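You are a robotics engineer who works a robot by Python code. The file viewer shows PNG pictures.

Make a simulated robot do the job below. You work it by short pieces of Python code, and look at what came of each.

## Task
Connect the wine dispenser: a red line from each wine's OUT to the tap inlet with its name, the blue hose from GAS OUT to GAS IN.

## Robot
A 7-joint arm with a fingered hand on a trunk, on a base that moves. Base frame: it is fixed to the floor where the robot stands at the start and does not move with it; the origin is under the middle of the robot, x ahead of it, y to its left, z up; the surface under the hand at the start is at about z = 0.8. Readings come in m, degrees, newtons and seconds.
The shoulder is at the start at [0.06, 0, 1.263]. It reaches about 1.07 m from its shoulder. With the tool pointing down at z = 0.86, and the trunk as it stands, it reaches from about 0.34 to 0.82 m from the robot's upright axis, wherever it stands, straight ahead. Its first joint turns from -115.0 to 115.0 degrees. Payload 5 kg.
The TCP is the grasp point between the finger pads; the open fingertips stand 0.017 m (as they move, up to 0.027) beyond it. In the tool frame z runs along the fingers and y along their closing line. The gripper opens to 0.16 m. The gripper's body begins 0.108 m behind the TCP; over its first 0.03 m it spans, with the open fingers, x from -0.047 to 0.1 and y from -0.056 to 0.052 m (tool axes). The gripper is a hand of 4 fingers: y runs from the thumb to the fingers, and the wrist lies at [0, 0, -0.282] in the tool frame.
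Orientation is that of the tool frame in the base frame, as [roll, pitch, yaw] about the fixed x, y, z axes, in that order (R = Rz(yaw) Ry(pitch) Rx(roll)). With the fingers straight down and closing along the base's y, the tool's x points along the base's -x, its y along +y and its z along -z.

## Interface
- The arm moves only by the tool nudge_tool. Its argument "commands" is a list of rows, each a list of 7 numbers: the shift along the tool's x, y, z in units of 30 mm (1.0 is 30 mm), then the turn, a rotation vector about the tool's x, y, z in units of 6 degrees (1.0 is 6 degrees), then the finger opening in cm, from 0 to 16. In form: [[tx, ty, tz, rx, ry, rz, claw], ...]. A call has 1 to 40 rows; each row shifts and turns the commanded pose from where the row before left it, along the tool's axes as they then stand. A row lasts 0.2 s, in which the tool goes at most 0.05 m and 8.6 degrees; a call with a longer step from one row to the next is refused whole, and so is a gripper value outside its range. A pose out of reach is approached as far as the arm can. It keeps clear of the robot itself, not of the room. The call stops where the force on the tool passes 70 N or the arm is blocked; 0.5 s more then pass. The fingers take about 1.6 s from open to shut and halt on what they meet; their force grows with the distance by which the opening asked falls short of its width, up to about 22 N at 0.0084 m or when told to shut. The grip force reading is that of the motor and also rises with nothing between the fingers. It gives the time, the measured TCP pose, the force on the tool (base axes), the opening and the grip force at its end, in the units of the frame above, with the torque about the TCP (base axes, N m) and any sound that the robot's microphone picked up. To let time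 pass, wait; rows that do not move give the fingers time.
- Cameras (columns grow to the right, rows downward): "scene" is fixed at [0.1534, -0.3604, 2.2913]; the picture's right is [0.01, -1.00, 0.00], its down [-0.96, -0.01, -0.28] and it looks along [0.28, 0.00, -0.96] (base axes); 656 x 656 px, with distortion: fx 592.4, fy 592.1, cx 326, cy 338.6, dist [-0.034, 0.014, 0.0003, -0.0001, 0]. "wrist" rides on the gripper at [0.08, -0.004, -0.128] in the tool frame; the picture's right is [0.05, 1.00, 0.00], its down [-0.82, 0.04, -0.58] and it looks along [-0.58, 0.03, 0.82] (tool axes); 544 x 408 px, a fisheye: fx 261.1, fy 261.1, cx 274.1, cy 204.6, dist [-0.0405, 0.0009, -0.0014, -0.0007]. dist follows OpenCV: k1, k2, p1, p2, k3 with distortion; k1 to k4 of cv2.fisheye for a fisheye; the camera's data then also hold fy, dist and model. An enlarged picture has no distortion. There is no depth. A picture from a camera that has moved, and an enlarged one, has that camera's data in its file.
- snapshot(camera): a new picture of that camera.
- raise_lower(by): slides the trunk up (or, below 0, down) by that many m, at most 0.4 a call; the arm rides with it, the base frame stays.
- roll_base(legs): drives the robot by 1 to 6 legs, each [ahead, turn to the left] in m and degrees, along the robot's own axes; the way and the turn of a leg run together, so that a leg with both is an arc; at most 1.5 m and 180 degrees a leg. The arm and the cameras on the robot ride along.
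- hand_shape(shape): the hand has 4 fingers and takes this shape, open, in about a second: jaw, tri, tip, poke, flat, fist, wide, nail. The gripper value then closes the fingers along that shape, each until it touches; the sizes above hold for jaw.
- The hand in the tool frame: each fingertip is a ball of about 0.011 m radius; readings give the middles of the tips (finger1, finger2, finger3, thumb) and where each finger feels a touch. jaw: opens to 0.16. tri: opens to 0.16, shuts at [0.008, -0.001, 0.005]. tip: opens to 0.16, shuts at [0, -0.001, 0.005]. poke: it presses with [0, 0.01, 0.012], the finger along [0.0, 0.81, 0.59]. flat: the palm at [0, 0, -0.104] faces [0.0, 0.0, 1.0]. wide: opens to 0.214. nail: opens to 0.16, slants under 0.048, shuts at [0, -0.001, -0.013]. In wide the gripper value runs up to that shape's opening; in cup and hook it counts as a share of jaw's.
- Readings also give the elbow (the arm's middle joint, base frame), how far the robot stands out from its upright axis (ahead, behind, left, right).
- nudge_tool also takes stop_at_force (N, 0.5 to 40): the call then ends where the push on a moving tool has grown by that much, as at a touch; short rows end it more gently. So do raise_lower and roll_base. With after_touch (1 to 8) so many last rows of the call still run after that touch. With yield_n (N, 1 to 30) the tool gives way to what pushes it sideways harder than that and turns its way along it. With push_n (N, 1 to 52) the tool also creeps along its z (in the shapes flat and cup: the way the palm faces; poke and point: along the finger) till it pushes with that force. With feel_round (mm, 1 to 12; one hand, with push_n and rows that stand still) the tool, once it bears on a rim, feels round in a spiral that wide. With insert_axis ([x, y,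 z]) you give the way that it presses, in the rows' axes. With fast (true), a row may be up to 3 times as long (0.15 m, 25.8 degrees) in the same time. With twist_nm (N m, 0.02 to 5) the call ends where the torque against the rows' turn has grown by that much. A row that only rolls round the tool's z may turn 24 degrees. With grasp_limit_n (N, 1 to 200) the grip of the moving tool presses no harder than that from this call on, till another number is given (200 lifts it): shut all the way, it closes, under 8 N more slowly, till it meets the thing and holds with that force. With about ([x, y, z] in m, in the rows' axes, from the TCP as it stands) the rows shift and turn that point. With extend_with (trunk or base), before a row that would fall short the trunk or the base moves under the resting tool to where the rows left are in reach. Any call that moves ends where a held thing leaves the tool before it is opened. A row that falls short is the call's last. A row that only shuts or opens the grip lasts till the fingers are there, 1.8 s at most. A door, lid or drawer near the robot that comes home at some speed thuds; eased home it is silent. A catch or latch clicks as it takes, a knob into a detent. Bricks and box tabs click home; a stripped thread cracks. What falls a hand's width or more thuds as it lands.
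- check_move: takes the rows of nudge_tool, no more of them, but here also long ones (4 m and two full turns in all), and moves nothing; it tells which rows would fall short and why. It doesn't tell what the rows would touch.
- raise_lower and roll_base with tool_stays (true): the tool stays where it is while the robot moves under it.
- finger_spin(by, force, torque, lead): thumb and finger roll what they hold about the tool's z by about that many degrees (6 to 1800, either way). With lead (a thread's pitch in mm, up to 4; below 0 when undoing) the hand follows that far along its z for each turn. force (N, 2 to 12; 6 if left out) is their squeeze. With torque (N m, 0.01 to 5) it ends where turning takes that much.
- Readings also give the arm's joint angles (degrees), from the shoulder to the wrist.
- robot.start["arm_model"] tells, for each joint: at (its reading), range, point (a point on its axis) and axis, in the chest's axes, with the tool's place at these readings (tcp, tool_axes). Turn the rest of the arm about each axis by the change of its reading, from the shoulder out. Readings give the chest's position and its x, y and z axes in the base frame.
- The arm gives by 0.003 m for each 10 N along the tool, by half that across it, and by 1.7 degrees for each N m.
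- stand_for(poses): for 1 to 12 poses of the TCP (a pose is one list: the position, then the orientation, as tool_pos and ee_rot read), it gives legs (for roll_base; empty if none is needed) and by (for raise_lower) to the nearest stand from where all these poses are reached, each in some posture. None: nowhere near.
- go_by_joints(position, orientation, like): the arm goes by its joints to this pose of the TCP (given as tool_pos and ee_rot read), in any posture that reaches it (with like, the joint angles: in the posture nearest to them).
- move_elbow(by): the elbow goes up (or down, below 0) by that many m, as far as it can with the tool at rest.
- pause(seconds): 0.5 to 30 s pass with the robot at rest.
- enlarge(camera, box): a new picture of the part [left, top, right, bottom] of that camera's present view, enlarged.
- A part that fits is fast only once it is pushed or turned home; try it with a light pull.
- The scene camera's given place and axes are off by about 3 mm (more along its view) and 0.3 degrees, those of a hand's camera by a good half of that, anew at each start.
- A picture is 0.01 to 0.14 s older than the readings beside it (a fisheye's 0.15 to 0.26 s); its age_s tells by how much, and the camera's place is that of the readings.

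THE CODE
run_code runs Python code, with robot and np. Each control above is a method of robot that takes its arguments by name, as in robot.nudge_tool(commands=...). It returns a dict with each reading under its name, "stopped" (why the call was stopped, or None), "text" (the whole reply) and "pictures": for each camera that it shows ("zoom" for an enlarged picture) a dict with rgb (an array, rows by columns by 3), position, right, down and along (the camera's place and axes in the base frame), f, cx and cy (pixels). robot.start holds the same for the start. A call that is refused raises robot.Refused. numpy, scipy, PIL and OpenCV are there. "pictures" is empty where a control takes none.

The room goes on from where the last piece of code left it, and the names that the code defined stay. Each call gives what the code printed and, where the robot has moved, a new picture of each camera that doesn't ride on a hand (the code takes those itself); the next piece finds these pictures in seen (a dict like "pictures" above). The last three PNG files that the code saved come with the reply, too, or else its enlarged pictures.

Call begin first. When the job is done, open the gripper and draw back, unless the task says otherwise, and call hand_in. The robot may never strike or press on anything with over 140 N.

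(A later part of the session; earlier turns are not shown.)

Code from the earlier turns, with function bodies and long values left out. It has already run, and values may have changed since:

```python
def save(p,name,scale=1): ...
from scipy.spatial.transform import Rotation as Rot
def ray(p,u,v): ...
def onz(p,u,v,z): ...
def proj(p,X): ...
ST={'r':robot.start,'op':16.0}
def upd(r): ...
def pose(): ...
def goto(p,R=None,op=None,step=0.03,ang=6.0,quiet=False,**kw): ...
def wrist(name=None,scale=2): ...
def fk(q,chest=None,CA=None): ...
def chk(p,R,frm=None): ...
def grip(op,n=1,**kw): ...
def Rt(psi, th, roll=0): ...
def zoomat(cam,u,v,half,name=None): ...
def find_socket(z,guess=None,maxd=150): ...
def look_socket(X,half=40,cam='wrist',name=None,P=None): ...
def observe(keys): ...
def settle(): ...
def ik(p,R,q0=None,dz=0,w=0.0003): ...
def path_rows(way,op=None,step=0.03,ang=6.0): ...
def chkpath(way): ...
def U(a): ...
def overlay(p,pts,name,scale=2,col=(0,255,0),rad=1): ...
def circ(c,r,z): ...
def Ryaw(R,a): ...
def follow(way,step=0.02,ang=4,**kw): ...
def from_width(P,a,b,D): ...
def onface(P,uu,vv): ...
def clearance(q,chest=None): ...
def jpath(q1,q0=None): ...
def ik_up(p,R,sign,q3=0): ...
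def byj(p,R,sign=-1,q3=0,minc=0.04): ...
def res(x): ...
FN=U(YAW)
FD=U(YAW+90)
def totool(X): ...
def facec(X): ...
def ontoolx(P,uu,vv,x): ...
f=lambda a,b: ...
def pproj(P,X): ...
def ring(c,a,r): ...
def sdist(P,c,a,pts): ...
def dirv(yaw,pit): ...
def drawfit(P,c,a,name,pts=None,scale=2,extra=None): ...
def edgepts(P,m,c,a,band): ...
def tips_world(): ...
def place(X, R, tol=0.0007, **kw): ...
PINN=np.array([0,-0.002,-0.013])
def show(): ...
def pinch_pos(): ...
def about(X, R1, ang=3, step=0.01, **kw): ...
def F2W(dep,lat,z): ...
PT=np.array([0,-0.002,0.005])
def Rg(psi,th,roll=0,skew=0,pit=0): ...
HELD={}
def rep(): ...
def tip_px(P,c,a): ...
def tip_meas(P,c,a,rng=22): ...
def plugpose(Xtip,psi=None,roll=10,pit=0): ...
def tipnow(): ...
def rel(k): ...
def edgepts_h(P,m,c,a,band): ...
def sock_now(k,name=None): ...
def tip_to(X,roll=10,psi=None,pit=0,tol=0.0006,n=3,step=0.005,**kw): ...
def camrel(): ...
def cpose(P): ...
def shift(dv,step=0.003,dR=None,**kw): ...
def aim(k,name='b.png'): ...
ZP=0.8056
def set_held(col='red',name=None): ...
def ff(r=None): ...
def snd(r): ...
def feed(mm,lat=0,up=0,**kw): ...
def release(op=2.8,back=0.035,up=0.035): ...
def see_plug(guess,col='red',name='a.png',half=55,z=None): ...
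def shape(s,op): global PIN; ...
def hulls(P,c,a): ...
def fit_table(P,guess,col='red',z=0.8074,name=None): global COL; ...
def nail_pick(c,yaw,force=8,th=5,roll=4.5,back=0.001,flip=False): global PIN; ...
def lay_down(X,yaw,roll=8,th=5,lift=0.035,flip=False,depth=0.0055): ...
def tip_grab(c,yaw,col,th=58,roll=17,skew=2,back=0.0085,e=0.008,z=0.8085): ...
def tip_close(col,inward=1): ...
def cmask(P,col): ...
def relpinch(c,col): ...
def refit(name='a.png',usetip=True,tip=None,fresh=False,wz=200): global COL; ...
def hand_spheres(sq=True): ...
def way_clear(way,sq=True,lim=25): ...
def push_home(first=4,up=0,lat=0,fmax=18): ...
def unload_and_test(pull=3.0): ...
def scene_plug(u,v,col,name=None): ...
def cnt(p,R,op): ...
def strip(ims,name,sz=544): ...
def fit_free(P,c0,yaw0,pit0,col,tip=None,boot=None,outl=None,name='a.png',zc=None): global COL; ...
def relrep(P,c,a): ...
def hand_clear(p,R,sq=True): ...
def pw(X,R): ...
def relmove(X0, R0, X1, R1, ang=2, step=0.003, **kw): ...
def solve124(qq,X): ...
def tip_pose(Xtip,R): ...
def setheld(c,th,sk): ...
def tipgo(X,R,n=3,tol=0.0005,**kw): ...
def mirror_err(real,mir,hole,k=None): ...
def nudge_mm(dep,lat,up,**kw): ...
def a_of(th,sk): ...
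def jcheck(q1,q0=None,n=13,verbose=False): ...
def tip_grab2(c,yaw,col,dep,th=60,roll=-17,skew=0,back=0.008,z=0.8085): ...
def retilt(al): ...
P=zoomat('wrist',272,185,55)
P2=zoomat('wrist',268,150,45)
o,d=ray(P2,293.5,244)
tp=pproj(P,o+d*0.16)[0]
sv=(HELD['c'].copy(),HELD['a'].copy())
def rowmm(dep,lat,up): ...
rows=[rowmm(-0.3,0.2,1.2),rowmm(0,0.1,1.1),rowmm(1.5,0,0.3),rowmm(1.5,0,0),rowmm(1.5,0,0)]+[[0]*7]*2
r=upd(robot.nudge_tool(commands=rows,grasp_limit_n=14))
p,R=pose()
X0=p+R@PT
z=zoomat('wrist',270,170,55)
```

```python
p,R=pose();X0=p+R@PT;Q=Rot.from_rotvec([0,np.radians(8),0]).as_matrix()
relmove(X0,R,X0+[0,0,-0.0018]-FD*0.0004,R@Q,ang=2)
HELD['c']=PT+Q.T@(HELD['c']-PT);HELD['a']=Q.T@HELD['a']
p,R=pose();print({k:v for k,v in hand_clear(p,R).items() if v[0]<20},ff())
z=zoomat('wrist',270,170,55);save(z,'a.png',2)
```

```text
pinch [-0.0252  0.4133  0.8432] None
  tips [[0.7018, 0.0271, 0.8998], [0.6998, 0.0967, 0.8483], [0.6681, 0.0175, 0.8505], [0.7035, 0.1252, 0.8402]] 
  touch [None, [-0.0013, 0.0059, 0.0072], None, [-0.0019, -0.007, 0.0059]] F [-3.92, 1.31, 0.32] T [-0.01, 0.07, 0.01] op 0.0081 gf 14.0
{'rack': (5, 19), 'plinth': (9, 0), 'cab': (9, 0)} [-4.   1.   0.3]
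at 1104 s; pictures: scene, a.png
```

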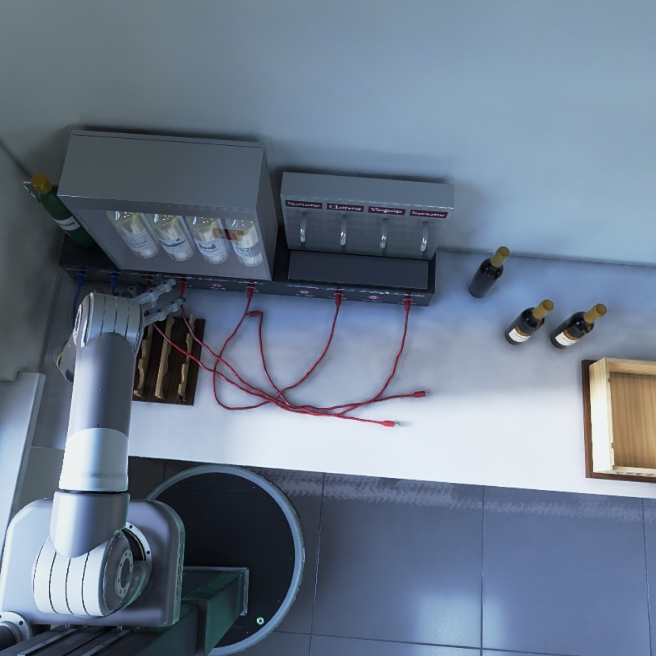

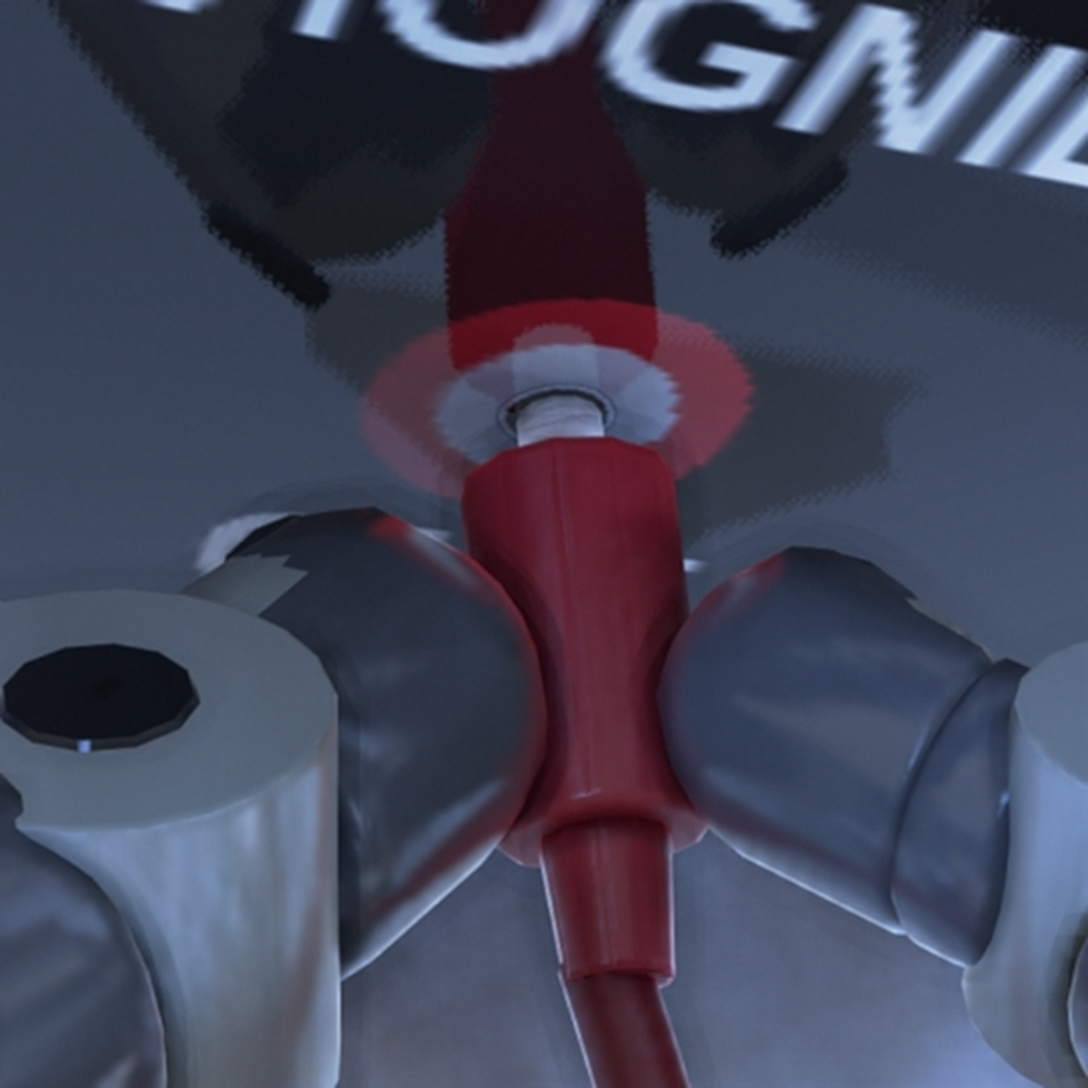

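```python
upd(robot.nudge_tool(commands=[[0]*7],grasp_limit_n=200))
ok=push_home(first=2,lat=0.3,fmax=22);print(ok);show()
```

```text
tip [ 7.3 -2.  -0.9] F [-6.6  0.9  0.5] op 0.0085 touch [1, 3] [] 
tip [ 7.6 -2.  -1.1] F [-9.5  1.3  1.9] op 0.0086 touch [1, 3] [] 
tip [ 7.1 -2.1 -1. ] F [-10.8   0.9   1.2] op 0.0087 touch [1, 3] [] 
tip [ 9.1 -0.5 -2.4] F [-13.6   1.    1.9] op 0.0088 touch [1, 3] [] 
tip [12.  -2.  -1.1] F [-11.    2.4   2.6] op 0.0088 touch [1, 3] ['heard: snap'] 
tip [13.3 -2.  -0.6] F [-11.    0.6   2.1] op 0.0088 touch [1, 3] [] 
True
  tips [[0.7078, 0.0279, 0.9004], [0.7058, 0.0973, 0.8485], [0.6742, 0.0186, 0.8517], [0.7087, 0.1253, 0.8401]] 
  touch [None, [-0.0022, 0.0066, 0.0074], None, [-0.0021, -0.0076, 0.0062]] F [-10.94, 1.29, 2.09] T [-0.02, 0.07, -0.01] op 0.0088 gf 22.2
at 1110 s; pictures: scene, a.png
```

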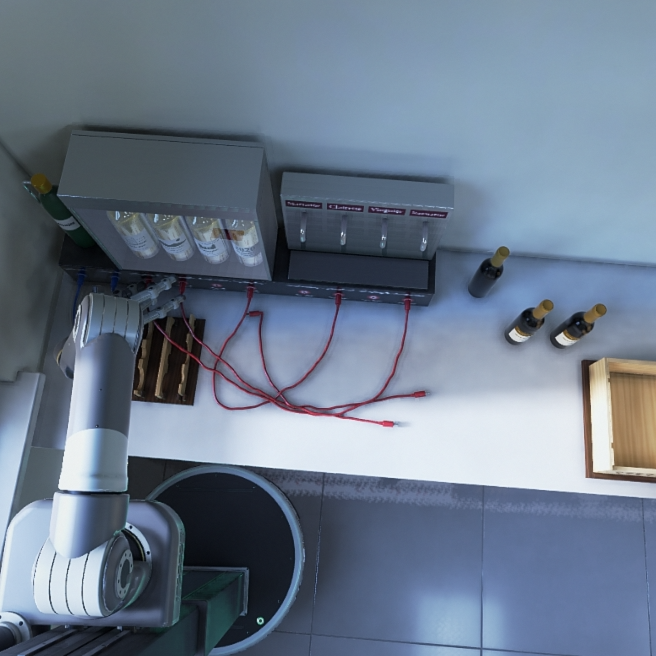

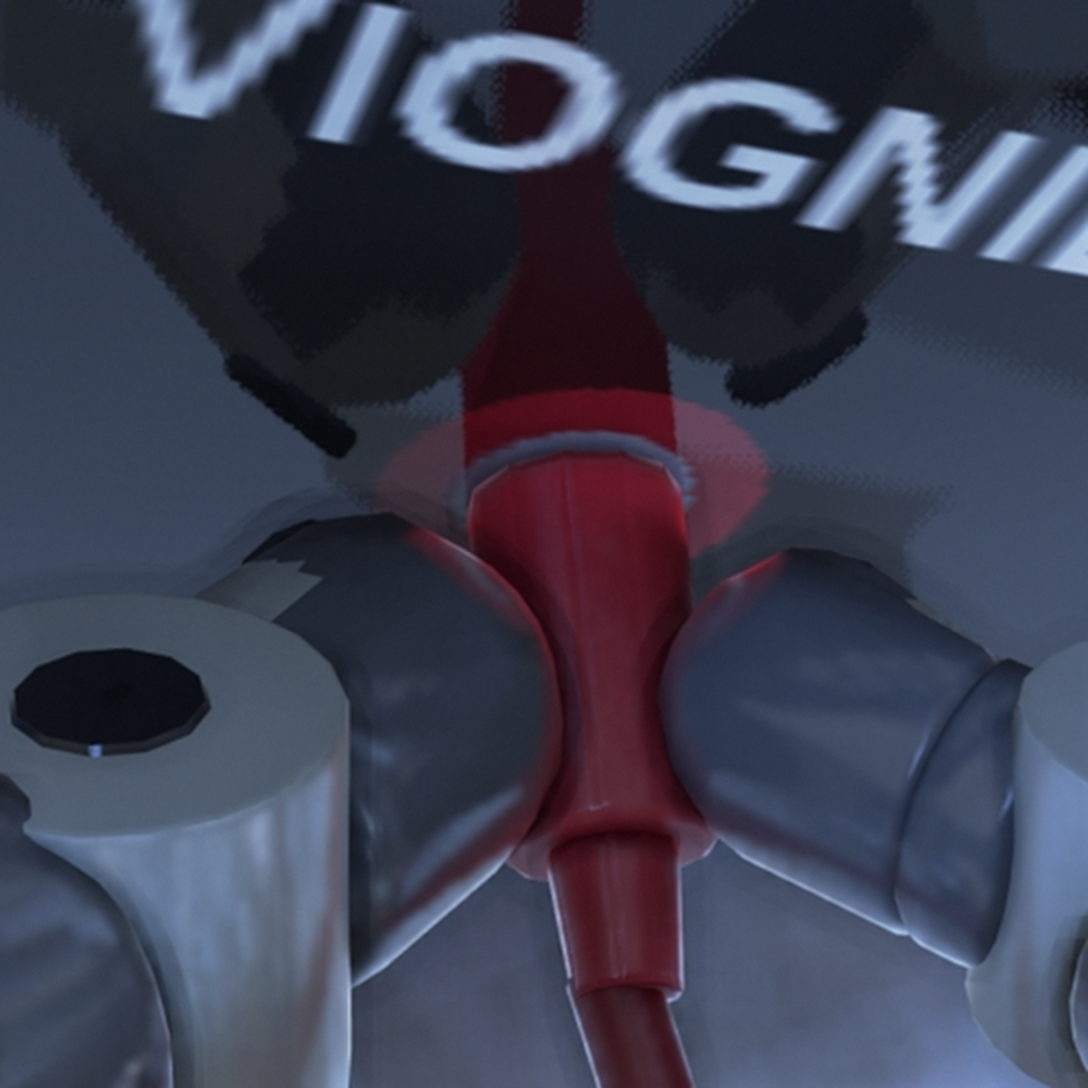

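```python
unload_and_test()
grip(1.7);grip(2.2)
shift(-FN*0.006+[0,0,0.022],step=0.006);show()
shift(-FN*0.025+[0,0,0.04],step=0.01);settle();show()
wrist('w.png')
```

```text
tip [11.3 -1.7 -2. ] F [-6.7  1.4  1.6] op 0.0088 touch [1, 3] [] 
tip [11.6 -1.5 -0.5] F [-2.4  2.1  0.8] op 0.0087 touch [1, 3] [] 
tip [12.1 -1.8 -0.2] F [2.3 0.7 0.7] op 0.0086 touch [1, 3] [] 
tip [12.  -1.8 -0.2] F [4.  0.5 0.4] op 0.0087 touch [1, 3] [] 
tip [12.  -1.7 -0.5] F [2.6 0.7 2.4] op 0.0088 touch [1, 3] [] 
t=1116.7 pos=[0.7035, 0.1126, 0.8463] rot=[146.7, -53.4, 17.1] F=[1.1, -0.3, -0.8] op=0.0186 gf=0.1 stop=None [[0.0299, 0.1251, -0.0154], [0.0003, 0.0198, 0.0057], [-0.0301, 0.1206, -0.0102], [0.0001, -0.0221, 0.004]]
t=1117.3 pos=[0.7037, 0.1126, 0.8464] rot=[146.7, -53.4, 17.2] F=[-0.3, 0.7, 0.0] op=0.0211 gf=0.0 stop=None [[0.0299, 0.1251, -0.0154], [0.0007, 0.0217, 0.0061], [-0.0303, 0.1253, -0.0151], [0.0004, -0.0233, 0.0035]]
  tips [[0.6797, 0.0048, 0.9433], [0.6979, 0.0889, 0.8755], [0.6455, -0.0061, 0.895], [0.7033, 0.1315, 0.8619]] 
  touch None F [-0.5, 0.1, -0.7] T [-0.01, -0.01, 0.03] op 0.0212 gf 0.1
  tips [[0.6568, 0.0077, 0.9804], [0.6753, 0.0917, 0.9125], [0.6227, -0.0032, 0.932], [0.6808, 0.1343, 0.8989]] 
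  touch None F [-0.25, -0.01, 0.19] T [0.03, 0.03, 0.01] op 0.0212 gf 0.1
at 1120 s; pictures: scene, a.png, w.png
```

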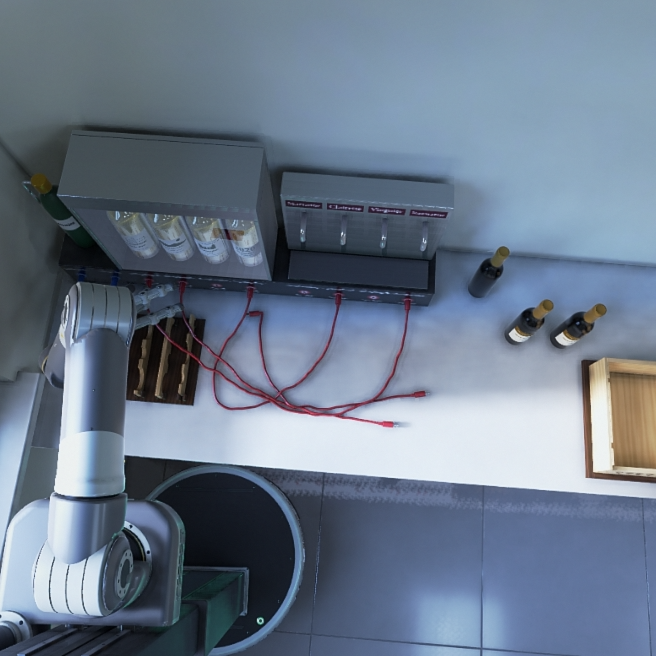

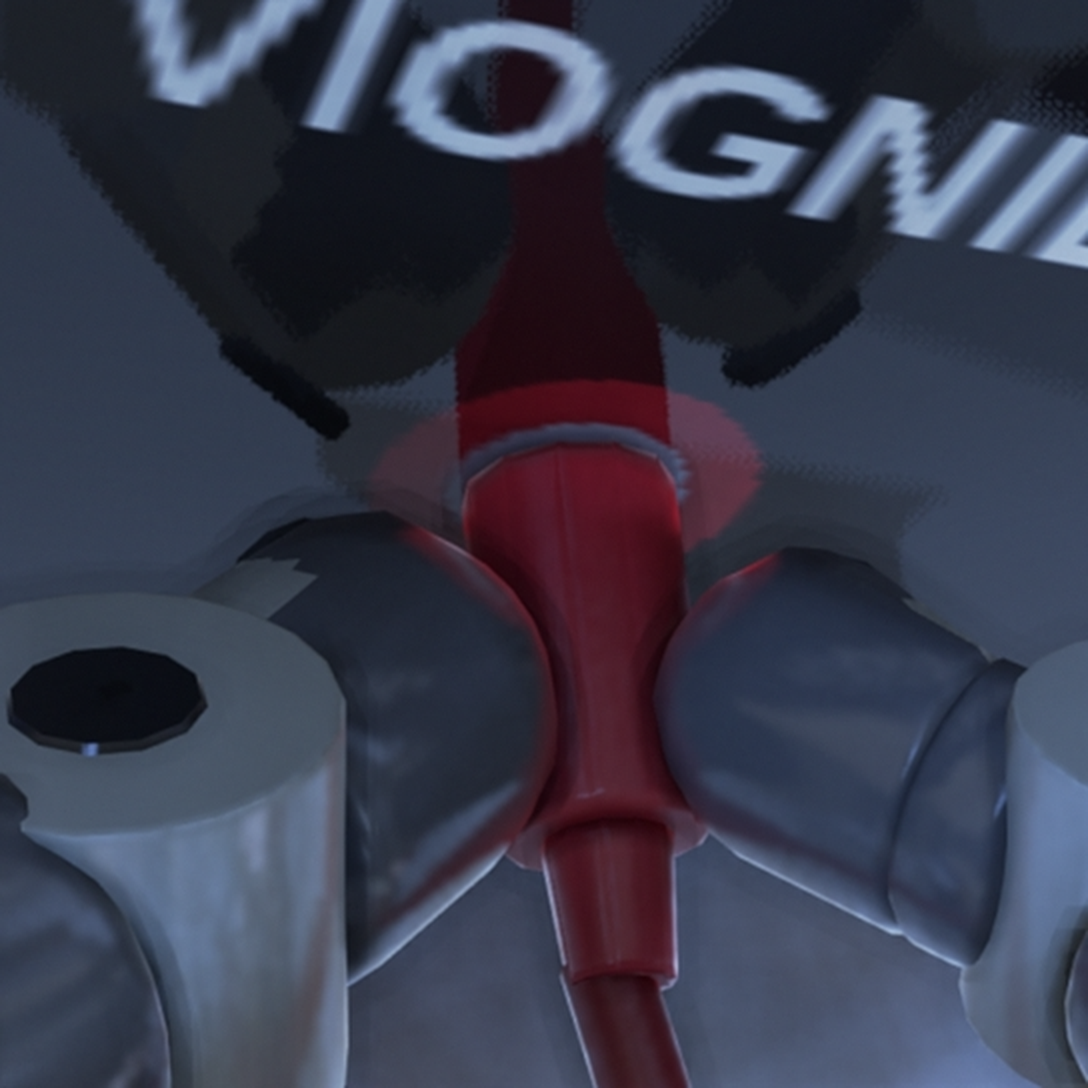

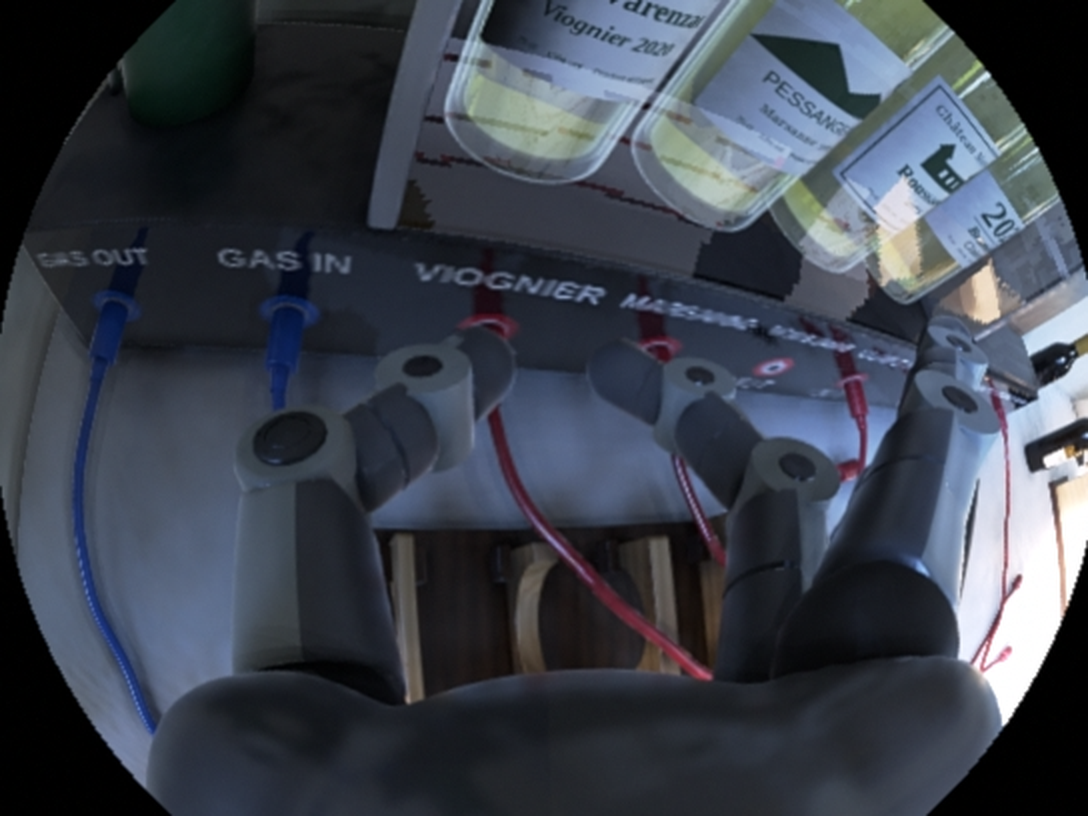

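```python
z=zoomat('scene',300,360,135);save(z,'a.png',1.6)
z=zoomat('scene',285,398,35);save(z,'b.png',1.3)
z=zoomat('scene',350,408,40);save(z,'c.png',1.3)
cR,yR,_=scene_plug(255,314,'red');cM,yM,_=scene_plug(419,394,'red');cV,yV,_=scene_plug(388,424,'red')
```

```text
scene plug [ 0.6506 -0.1637  0.8075] 97.7 [-0.0582  0.1351  0.8075]
scene plug [ 0.4407 -0.5947  0.8075] -81.0 [-0.2391 -0.3088  0.8075]
scene plug [ 0.3634 -0.5122  0.8075] -94.5 [-0.3217 -0.2317  0.8075]
at 1120 s; pictures: a.png, b.png, c.png
```

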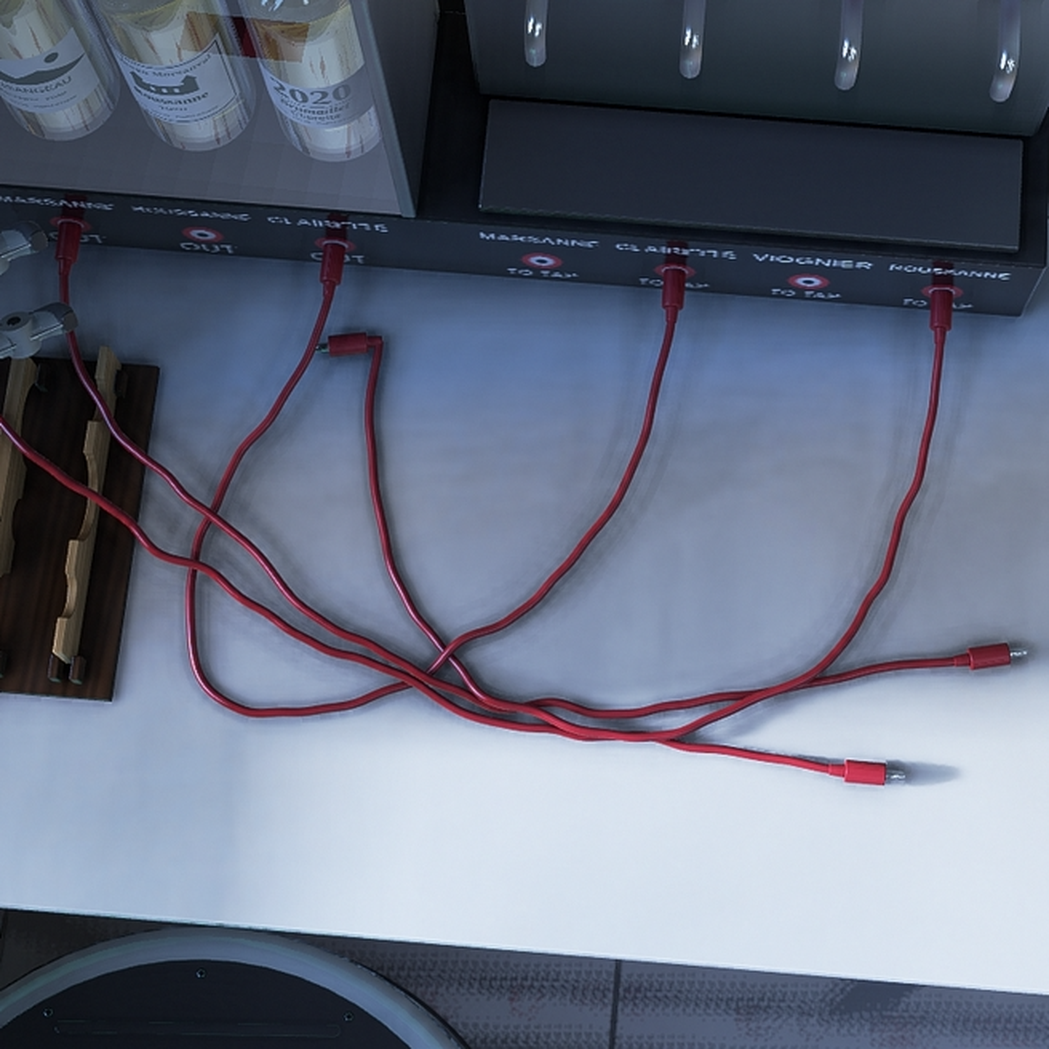

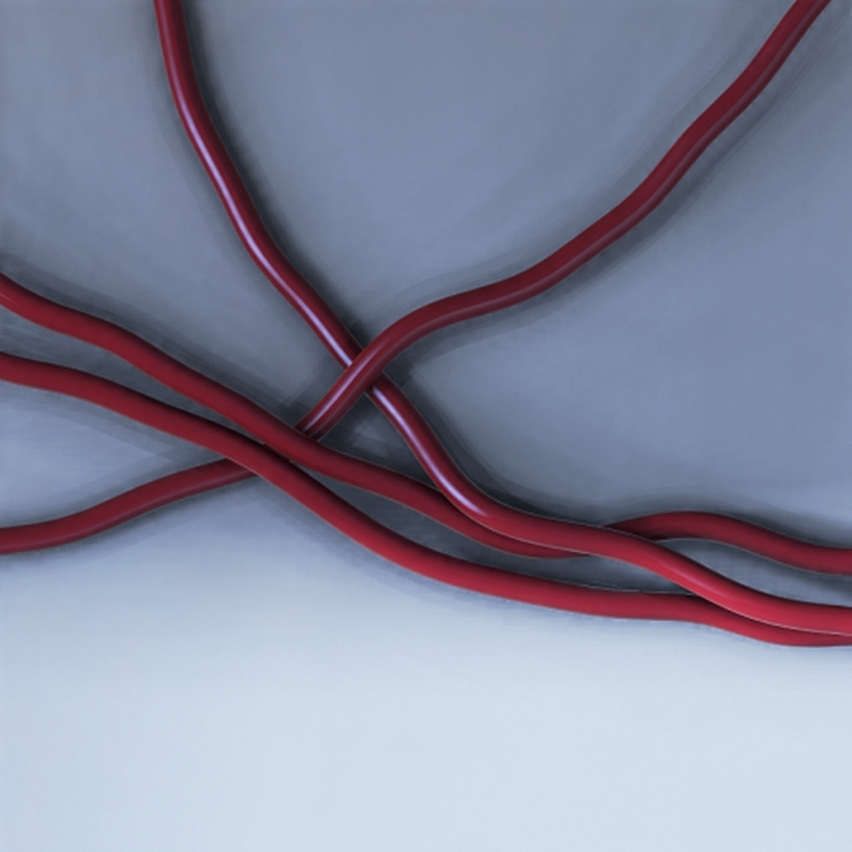

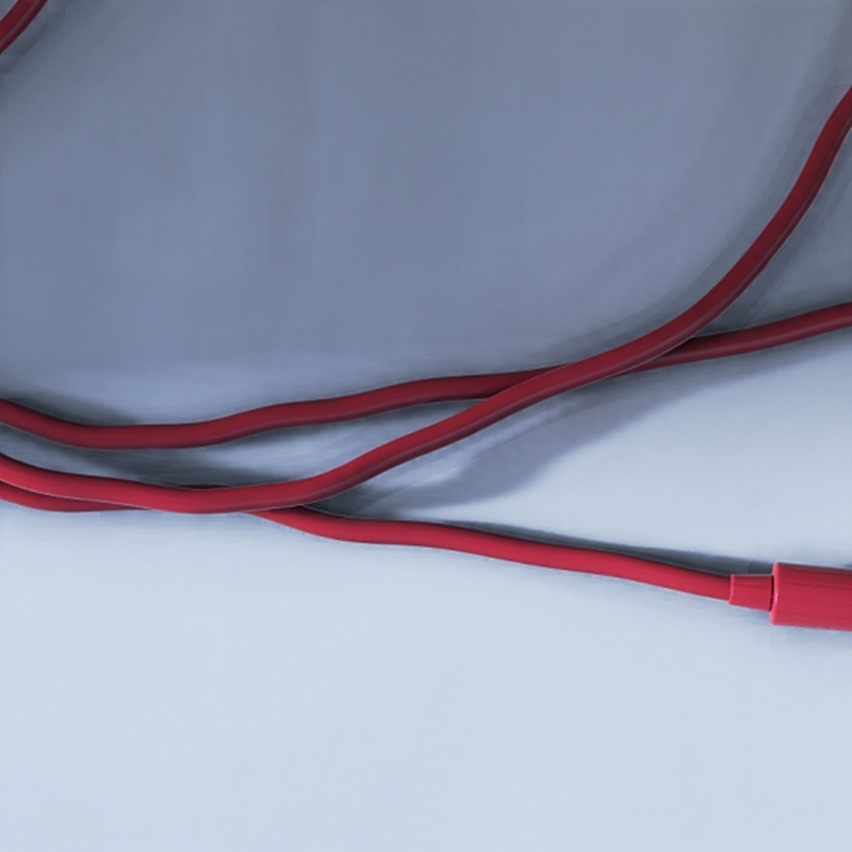

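```python
z=zoomat('scene',300,360,135)
for uv in [(372,400),(374,470),(385,545),(410,605),(445,655)]:
    print(facec(onz(z,uv[0]/1.6,uv[1]/1.6,0.8025)).round(3))
PIN=PINN.copy()
for dep in (-0.12,-0.14,-0.16):
    print(dep,{k:v for k,v in hand_clear(*pw(F2W(dep,0.10,0.817),Rt(10,4,6)),False).items() if v[0]<40 and k!='counter'})
PIN=PT.copy()
p,R=pose()
way=[(p-FN*0.06-FD*0.03+[0,0,0.04],R),pw(F2W(-0.17,0.25,0.96),Rt(5,30,10)),pw(F2W(-0.19,0.11,0.92),Rt(10,4,6))]
print(way_clear(way,False));t=chkpath(way);print(t)
if 'every row' in t:
    follow(way,step=0.025,ang=5);shape('nail',1.8)
    print(ST['r'].get('elbow'));wrist('w.png')
```

```text
[-0.095  0.115  0.802]
[-0.144  0.108  0.802]
[-0.195  0.095  0.802]
[-0.234  0.074  0.802]
[-0.266  0.048  0.802]
-0.12 {'cab': (31, 21)}
-0.14 {}
-0.16 {}
{}
8 rows: every row is in reach
t=1124.1 pos=[0.517, -0.1799, 0.9281] rot=[174.2, -4.1, 10.3] F=[-0.6, 0.0, 0.4] op=0.0217 gf=0.1 stop=None [2.7, 50.8, -19.3, 115.8, 48.7, 16.5, 10.0]
[0.3825, -0.0295, 1.5652]
at 1128 s; pictures: scene, w.png
```

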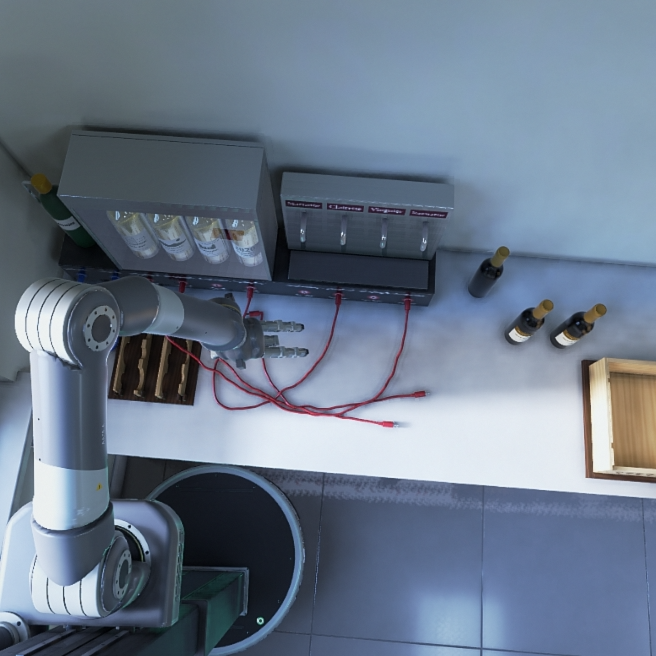

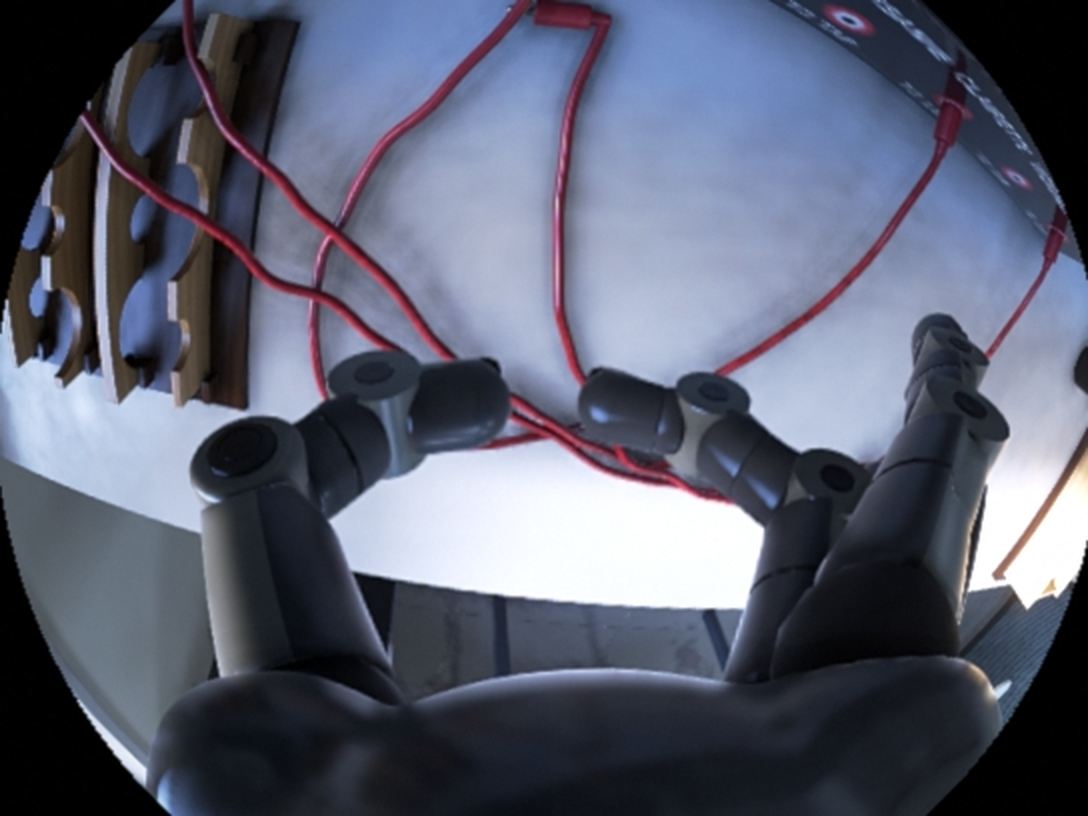

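```python
W=wrist();A=onz(W,569/2,120/2,0.8025);B=onz(W,560/2,200/2,0.8025);print(facec(A),facec(B),np.degrees(np.arctan2(*(A-B)[[1,0]])))
X=F2W(-0.135,0.109,0.85);Rp=Rt(4,4,6)
place(X,Rp,tol=0.002);W=wrist('w.png');print(proj(W,np.array([X[0],X[1],0.8025]))*2)
```

```text
[-0.1131  0.107   0.8025] [-0.1538  0.0991  0.8025] 7.105083962722377
pinch [ 0.5713 -0.1849  0.8512] err [-1.  -0.3  1.2] t=1130.2 pos=[0.5724, -0.1883, 0.8385] rot=[173.6, -3.9, 4.5] F=[-0.5, 0.1, -0.6] op=0.0183 gf=0.0 stop=None
[[526.2198 332.6462]]
at 1130 s; pictures: scene, w.png
```

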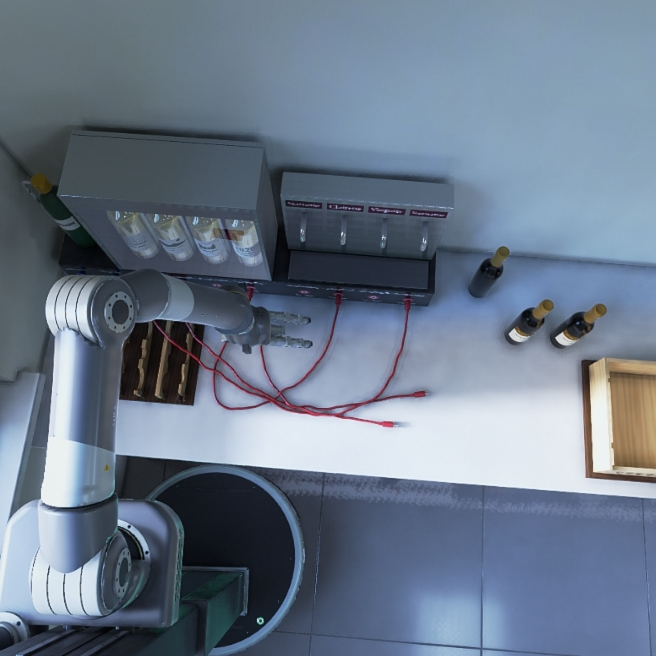

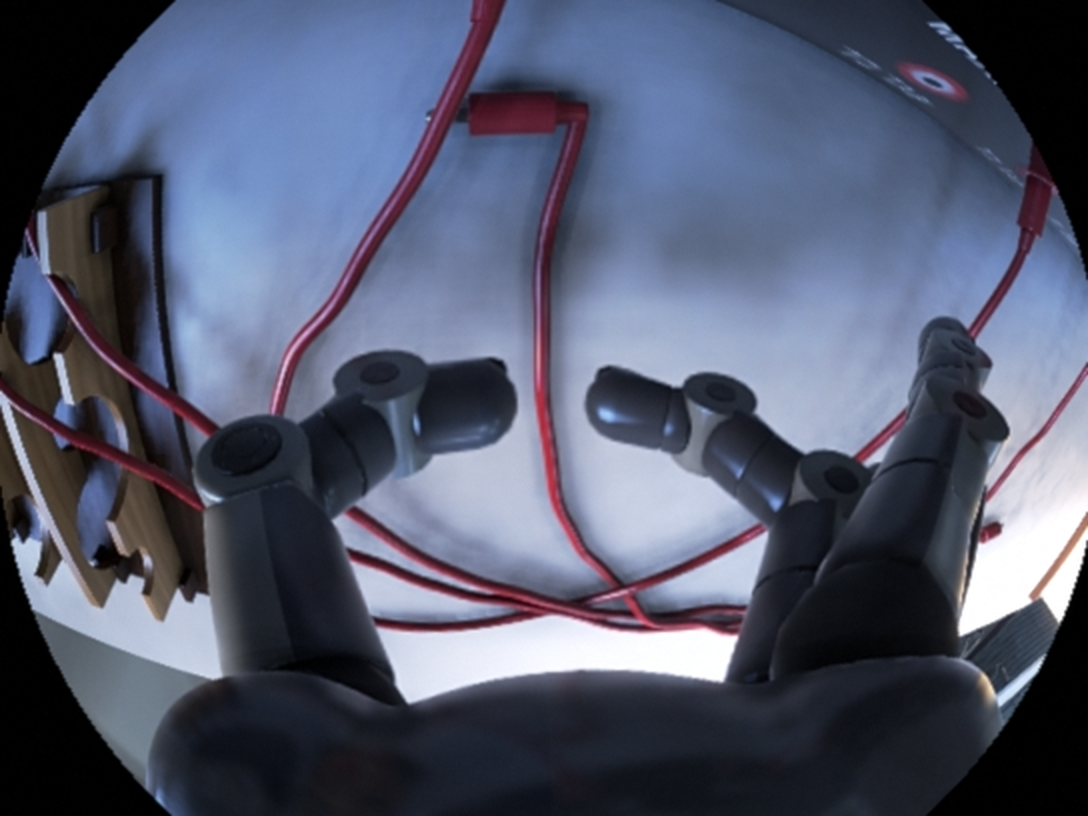

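```python
Xc=onz(W,541/2,333/2,0.8025);print(facec(Xc))
place(np.array([Xc[0],Xc[1],0.817]),Rp,step=0.008,tol=0.001)
r=upd(robot.nudge_tool(commands=[[0,0,0,0,0,0,ST['op']]]*8,push_n=2));show()
ST['op']=0.1;r=upd(robot.nudge_tool(commands=[[0,0,0,0,0,0,0.1]]*3,grasp_limit_n=4,push_n=2));show()
p,R=pose();goto(p+[0,0,0.006],R,step=0.003,quiet=True);show()
z=zoomat('wrist',272,185,55);save(z,'a.png',1.5);wrist('w.png')
```

```text
[-0.1344  0.1038  0.8025]
pinch [ 0.572  -0.1895  0.8167] err [-0.5  0.4 -0.3] t=1132.9 pos=[0.5731, -0.1929, 0.804] rot=[173.6, -3.6, 4.6] F=[0.2, 0.0, 0.1] op=0.0183 gf=0.1 stop=None
  tips [[0.6108, -0.312, 0.8305], [0.5737, -0.2087, 0.8145], [0.5508, -0.3171, 0.8269], [0.5704, -0.1687, 0.8124]] 
  touch [None, None, None, [-0.001, -0.0231, -0.0015]] F [-0.04, 0.13, 0.56] T [0.09, -0.03, -0.02] op 0.0183 gf 0.1
  tips [[0.6107, -0.3028, 0.8226], [0.5731, -0.1993, 0.8114], [0.5508, -0.3077, 0.818], [0.5711, -0.178, 0.8126]] 
  touch [None, None, None, [-0.0015, -0.014, -0.0008]] F [-0.22, 0.48, 2.73] T [0.03, 0.01, 0.01] op 0.0 gf 3.7
  tips [[0.6104, -0.2951, 0.8213], [0.5733, -0.1999, 0.8169], [0.5506, -0.2994, 0.8164], [0.5708, -0.1787, 0.818]] 
  touch None F [-0.5, 0.3, -0.3] T [-0.02, -0.01, 0.01] op 0.0 gf 3.8
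at 1137 s; pictures: scene, a.png, w.png
```

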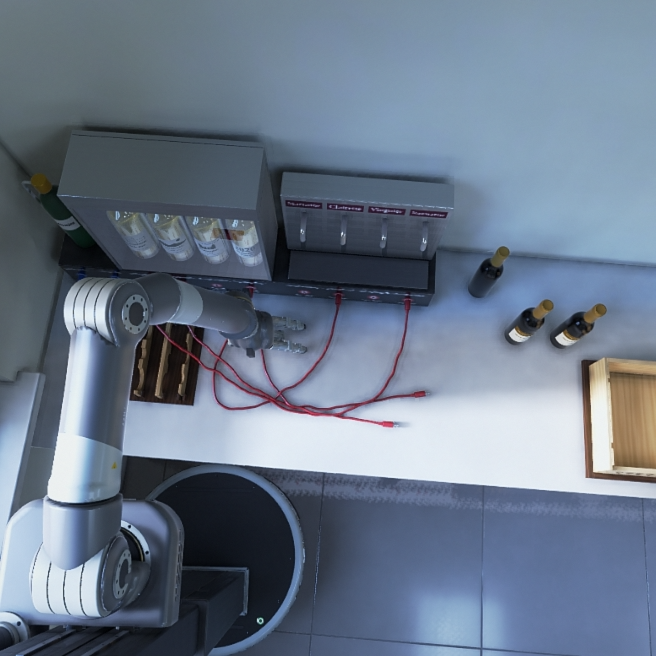

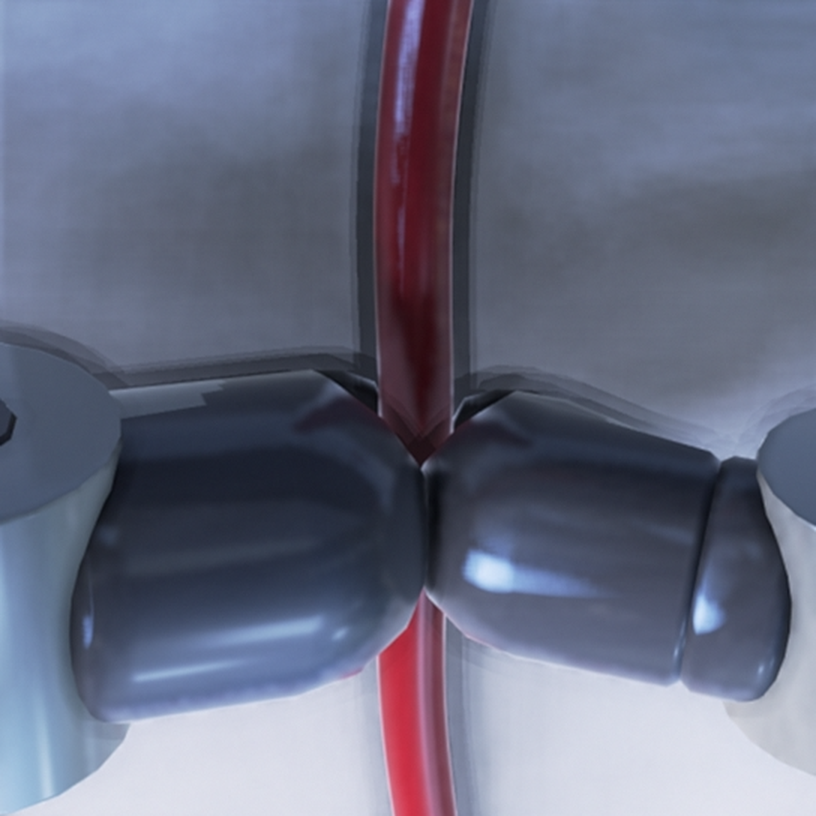

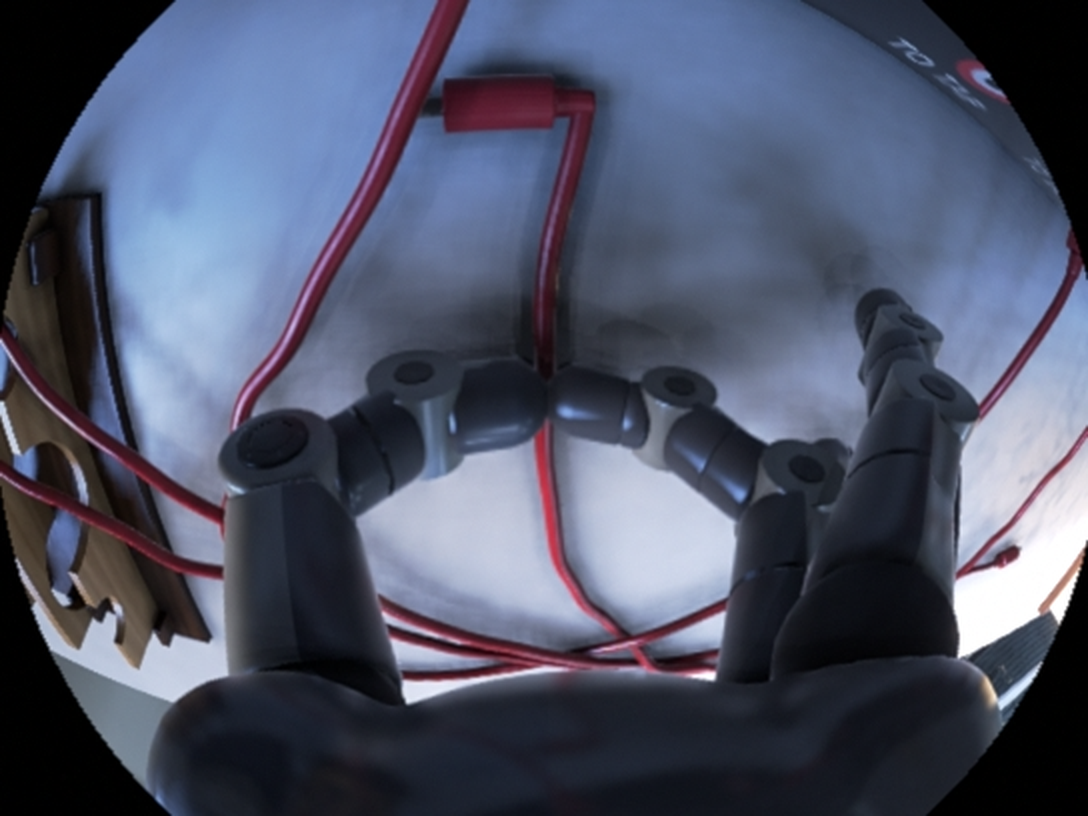

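```python
grip(1.0)
Rs=Rt(4,4,13)
p,R=pose();X0=p+R@PIN
about(X0+[0,0,0.001],Rs);show()
r=upd(robot.nudge_tool(commands=[[0,0,0,0,0,0,ST['op']]]*8,push_n=1.5));show()
p,R=pose();X1=p+R@PIN;print(facec(X1))
zs=X1[2]+0.0006
way=[pw(F2W(-0.136,0.085,zs),Rs),pw(F2W(-0.15,0.045,zs),Rs)]
follow(way,step=0.006,stop_at_force=6);show();wrist('w.png')
```

```text
t=1138.2 pos=[0.5727, -0.193, 0.8058] rot=[173.7, -3.7, 4.5] F=[0.4, 0.0, -0.2] op=0.01 gf=0.1 stop=None [[0.0302, 0.1249, -0.0148], [-0.0006, 0.0157, -0.0119], [-0.0298, 0.1248, -0.0152], [-0.0003, -0.0167, -0.0137]]
t=1139.3 pos=[0.5733, -0.1942, 0.8074] rot=[166.9, -4.1, 4.9] F=[-0.4, 0.1, -0.6] op=0.0103 gf=0.0 stop=None [-3.8, 72.2, -22.3, 97.7, 54.7, 12.1, 23.4]
  tips [[0.6104, -0.3098, 0.8522], [0.5727, -0.2069, 0.8225], [0.5507, -0.3147, 0.8482], [0.5707, -0.1733, 0.8166]] 
  touch None F [-0.4, 0.1, -0.6] T [-0.02, 0.04, 0.01] op 0.0103 gf 0.0
  tips [[0.6116, -0.3099, 0.8491], [0.5738, -0.2071, 0.8195], [0.5519, -0.3149, 0.8453], [0.5719, -0.1735, 0.8136]] 
  touch None F [0.04, 0.17, -0.15] T [0.03, 0.0, 0.0] op 0.0103 gf 0.1
[-0.1338  0.1041  0.8166]
t=1144.0 pos=[0.5542, -0.2519, 0.8038] rot=[166.9, -4.0, 5.0] F=[0.0, 1.6, -0.1] op=0.0109 gf=0.1 stop=None [6.3, 71.5, -18.6, 97.3, 53.1, 8.9, 17.4]
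  tips [[0.5916, -0.3674, 0.8485], [0.5536, -0.2646, 0.8189], [0.5319, -0.3724, 0.8447], [0.5516, -0.231, 0.813]] 
  touch None F [0.0, 1.6, -0.1] T [0.0, -0.01, -0.02] op 0.0109 gf 0.1
at 1144 s; pictures: scene, w.png
```

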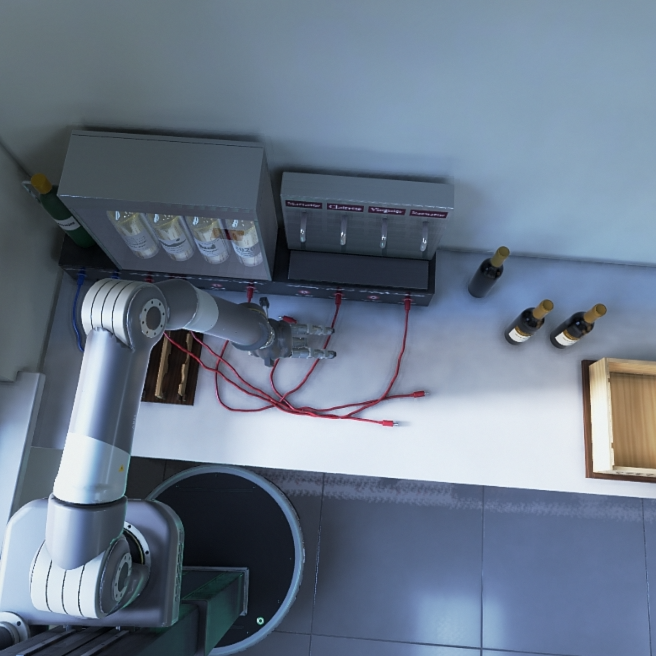

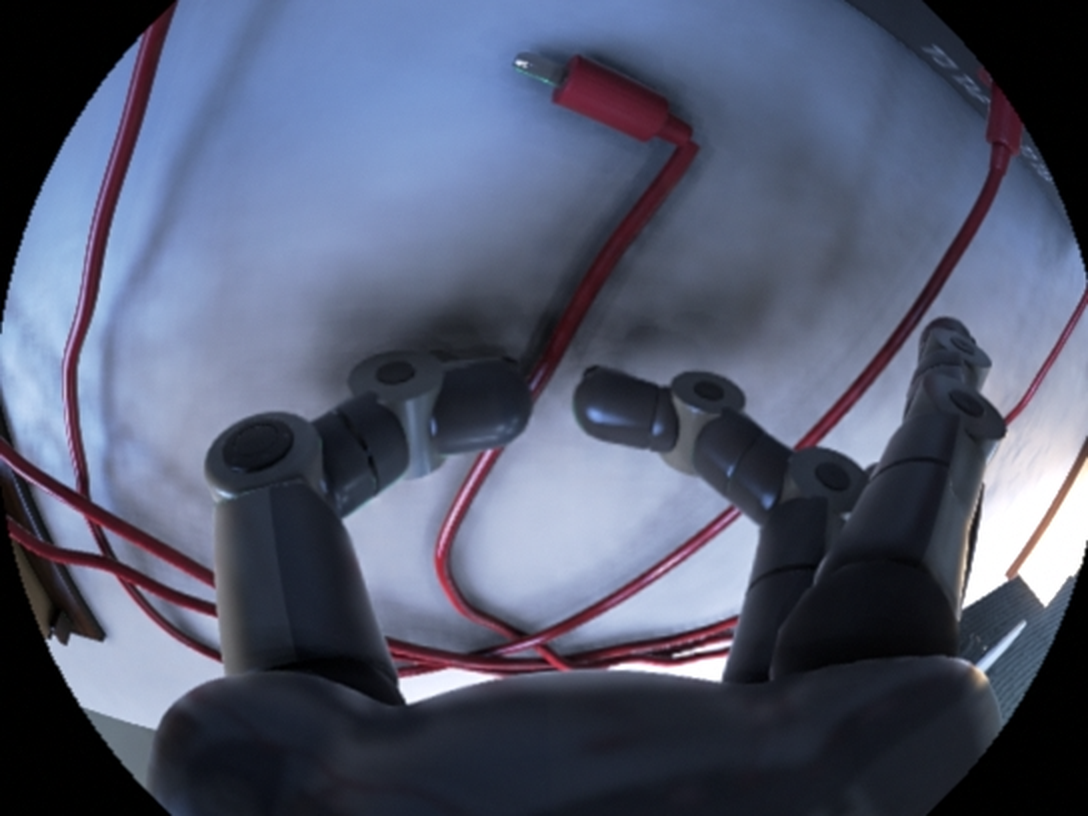

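```python
W=wrist();g=onz(W,305,50,ZP);c,yaw,e=see_plug(g,'red',half=50)
way=[pw(F2W(-0.17,0.035,zs-0.0003),Rs),pw(F2W(-0.195,0.028,zs-0.0003),Rs)]
follow(way,step=0.006,stop_at_force=6);show();W=wrist('w.png')
```

```text
plug [ 0.6313 -0.2637  0.8056] 73.5 1.0 face [-0.0708  0.034   0.8056]
t=1146.7 pos=[0.5079, -0.2668, 0.8054] rot=[166.9, -4.1, 5.0] F=[0.3, -0.9, -0.1] op=0.0107 gf=0.1 stop=None [17.1, 68.1, -9.6, 103.9, 52.3, -1.8, 13.9]
  tips [[0.5452, -0.3823, 0.8502], [0.5073, -0.2795, 0.8205], [0.4855, -0.3873, 0.8462], [0.5053, -0.2459, 0.8146]] 
  touch None F [0.3, -0.9, -0.1] T [0.0, -0.01, 0.01] op 0.0107 gf 0.1
at 1147 s; pictures: scene, a.png, w.png
```

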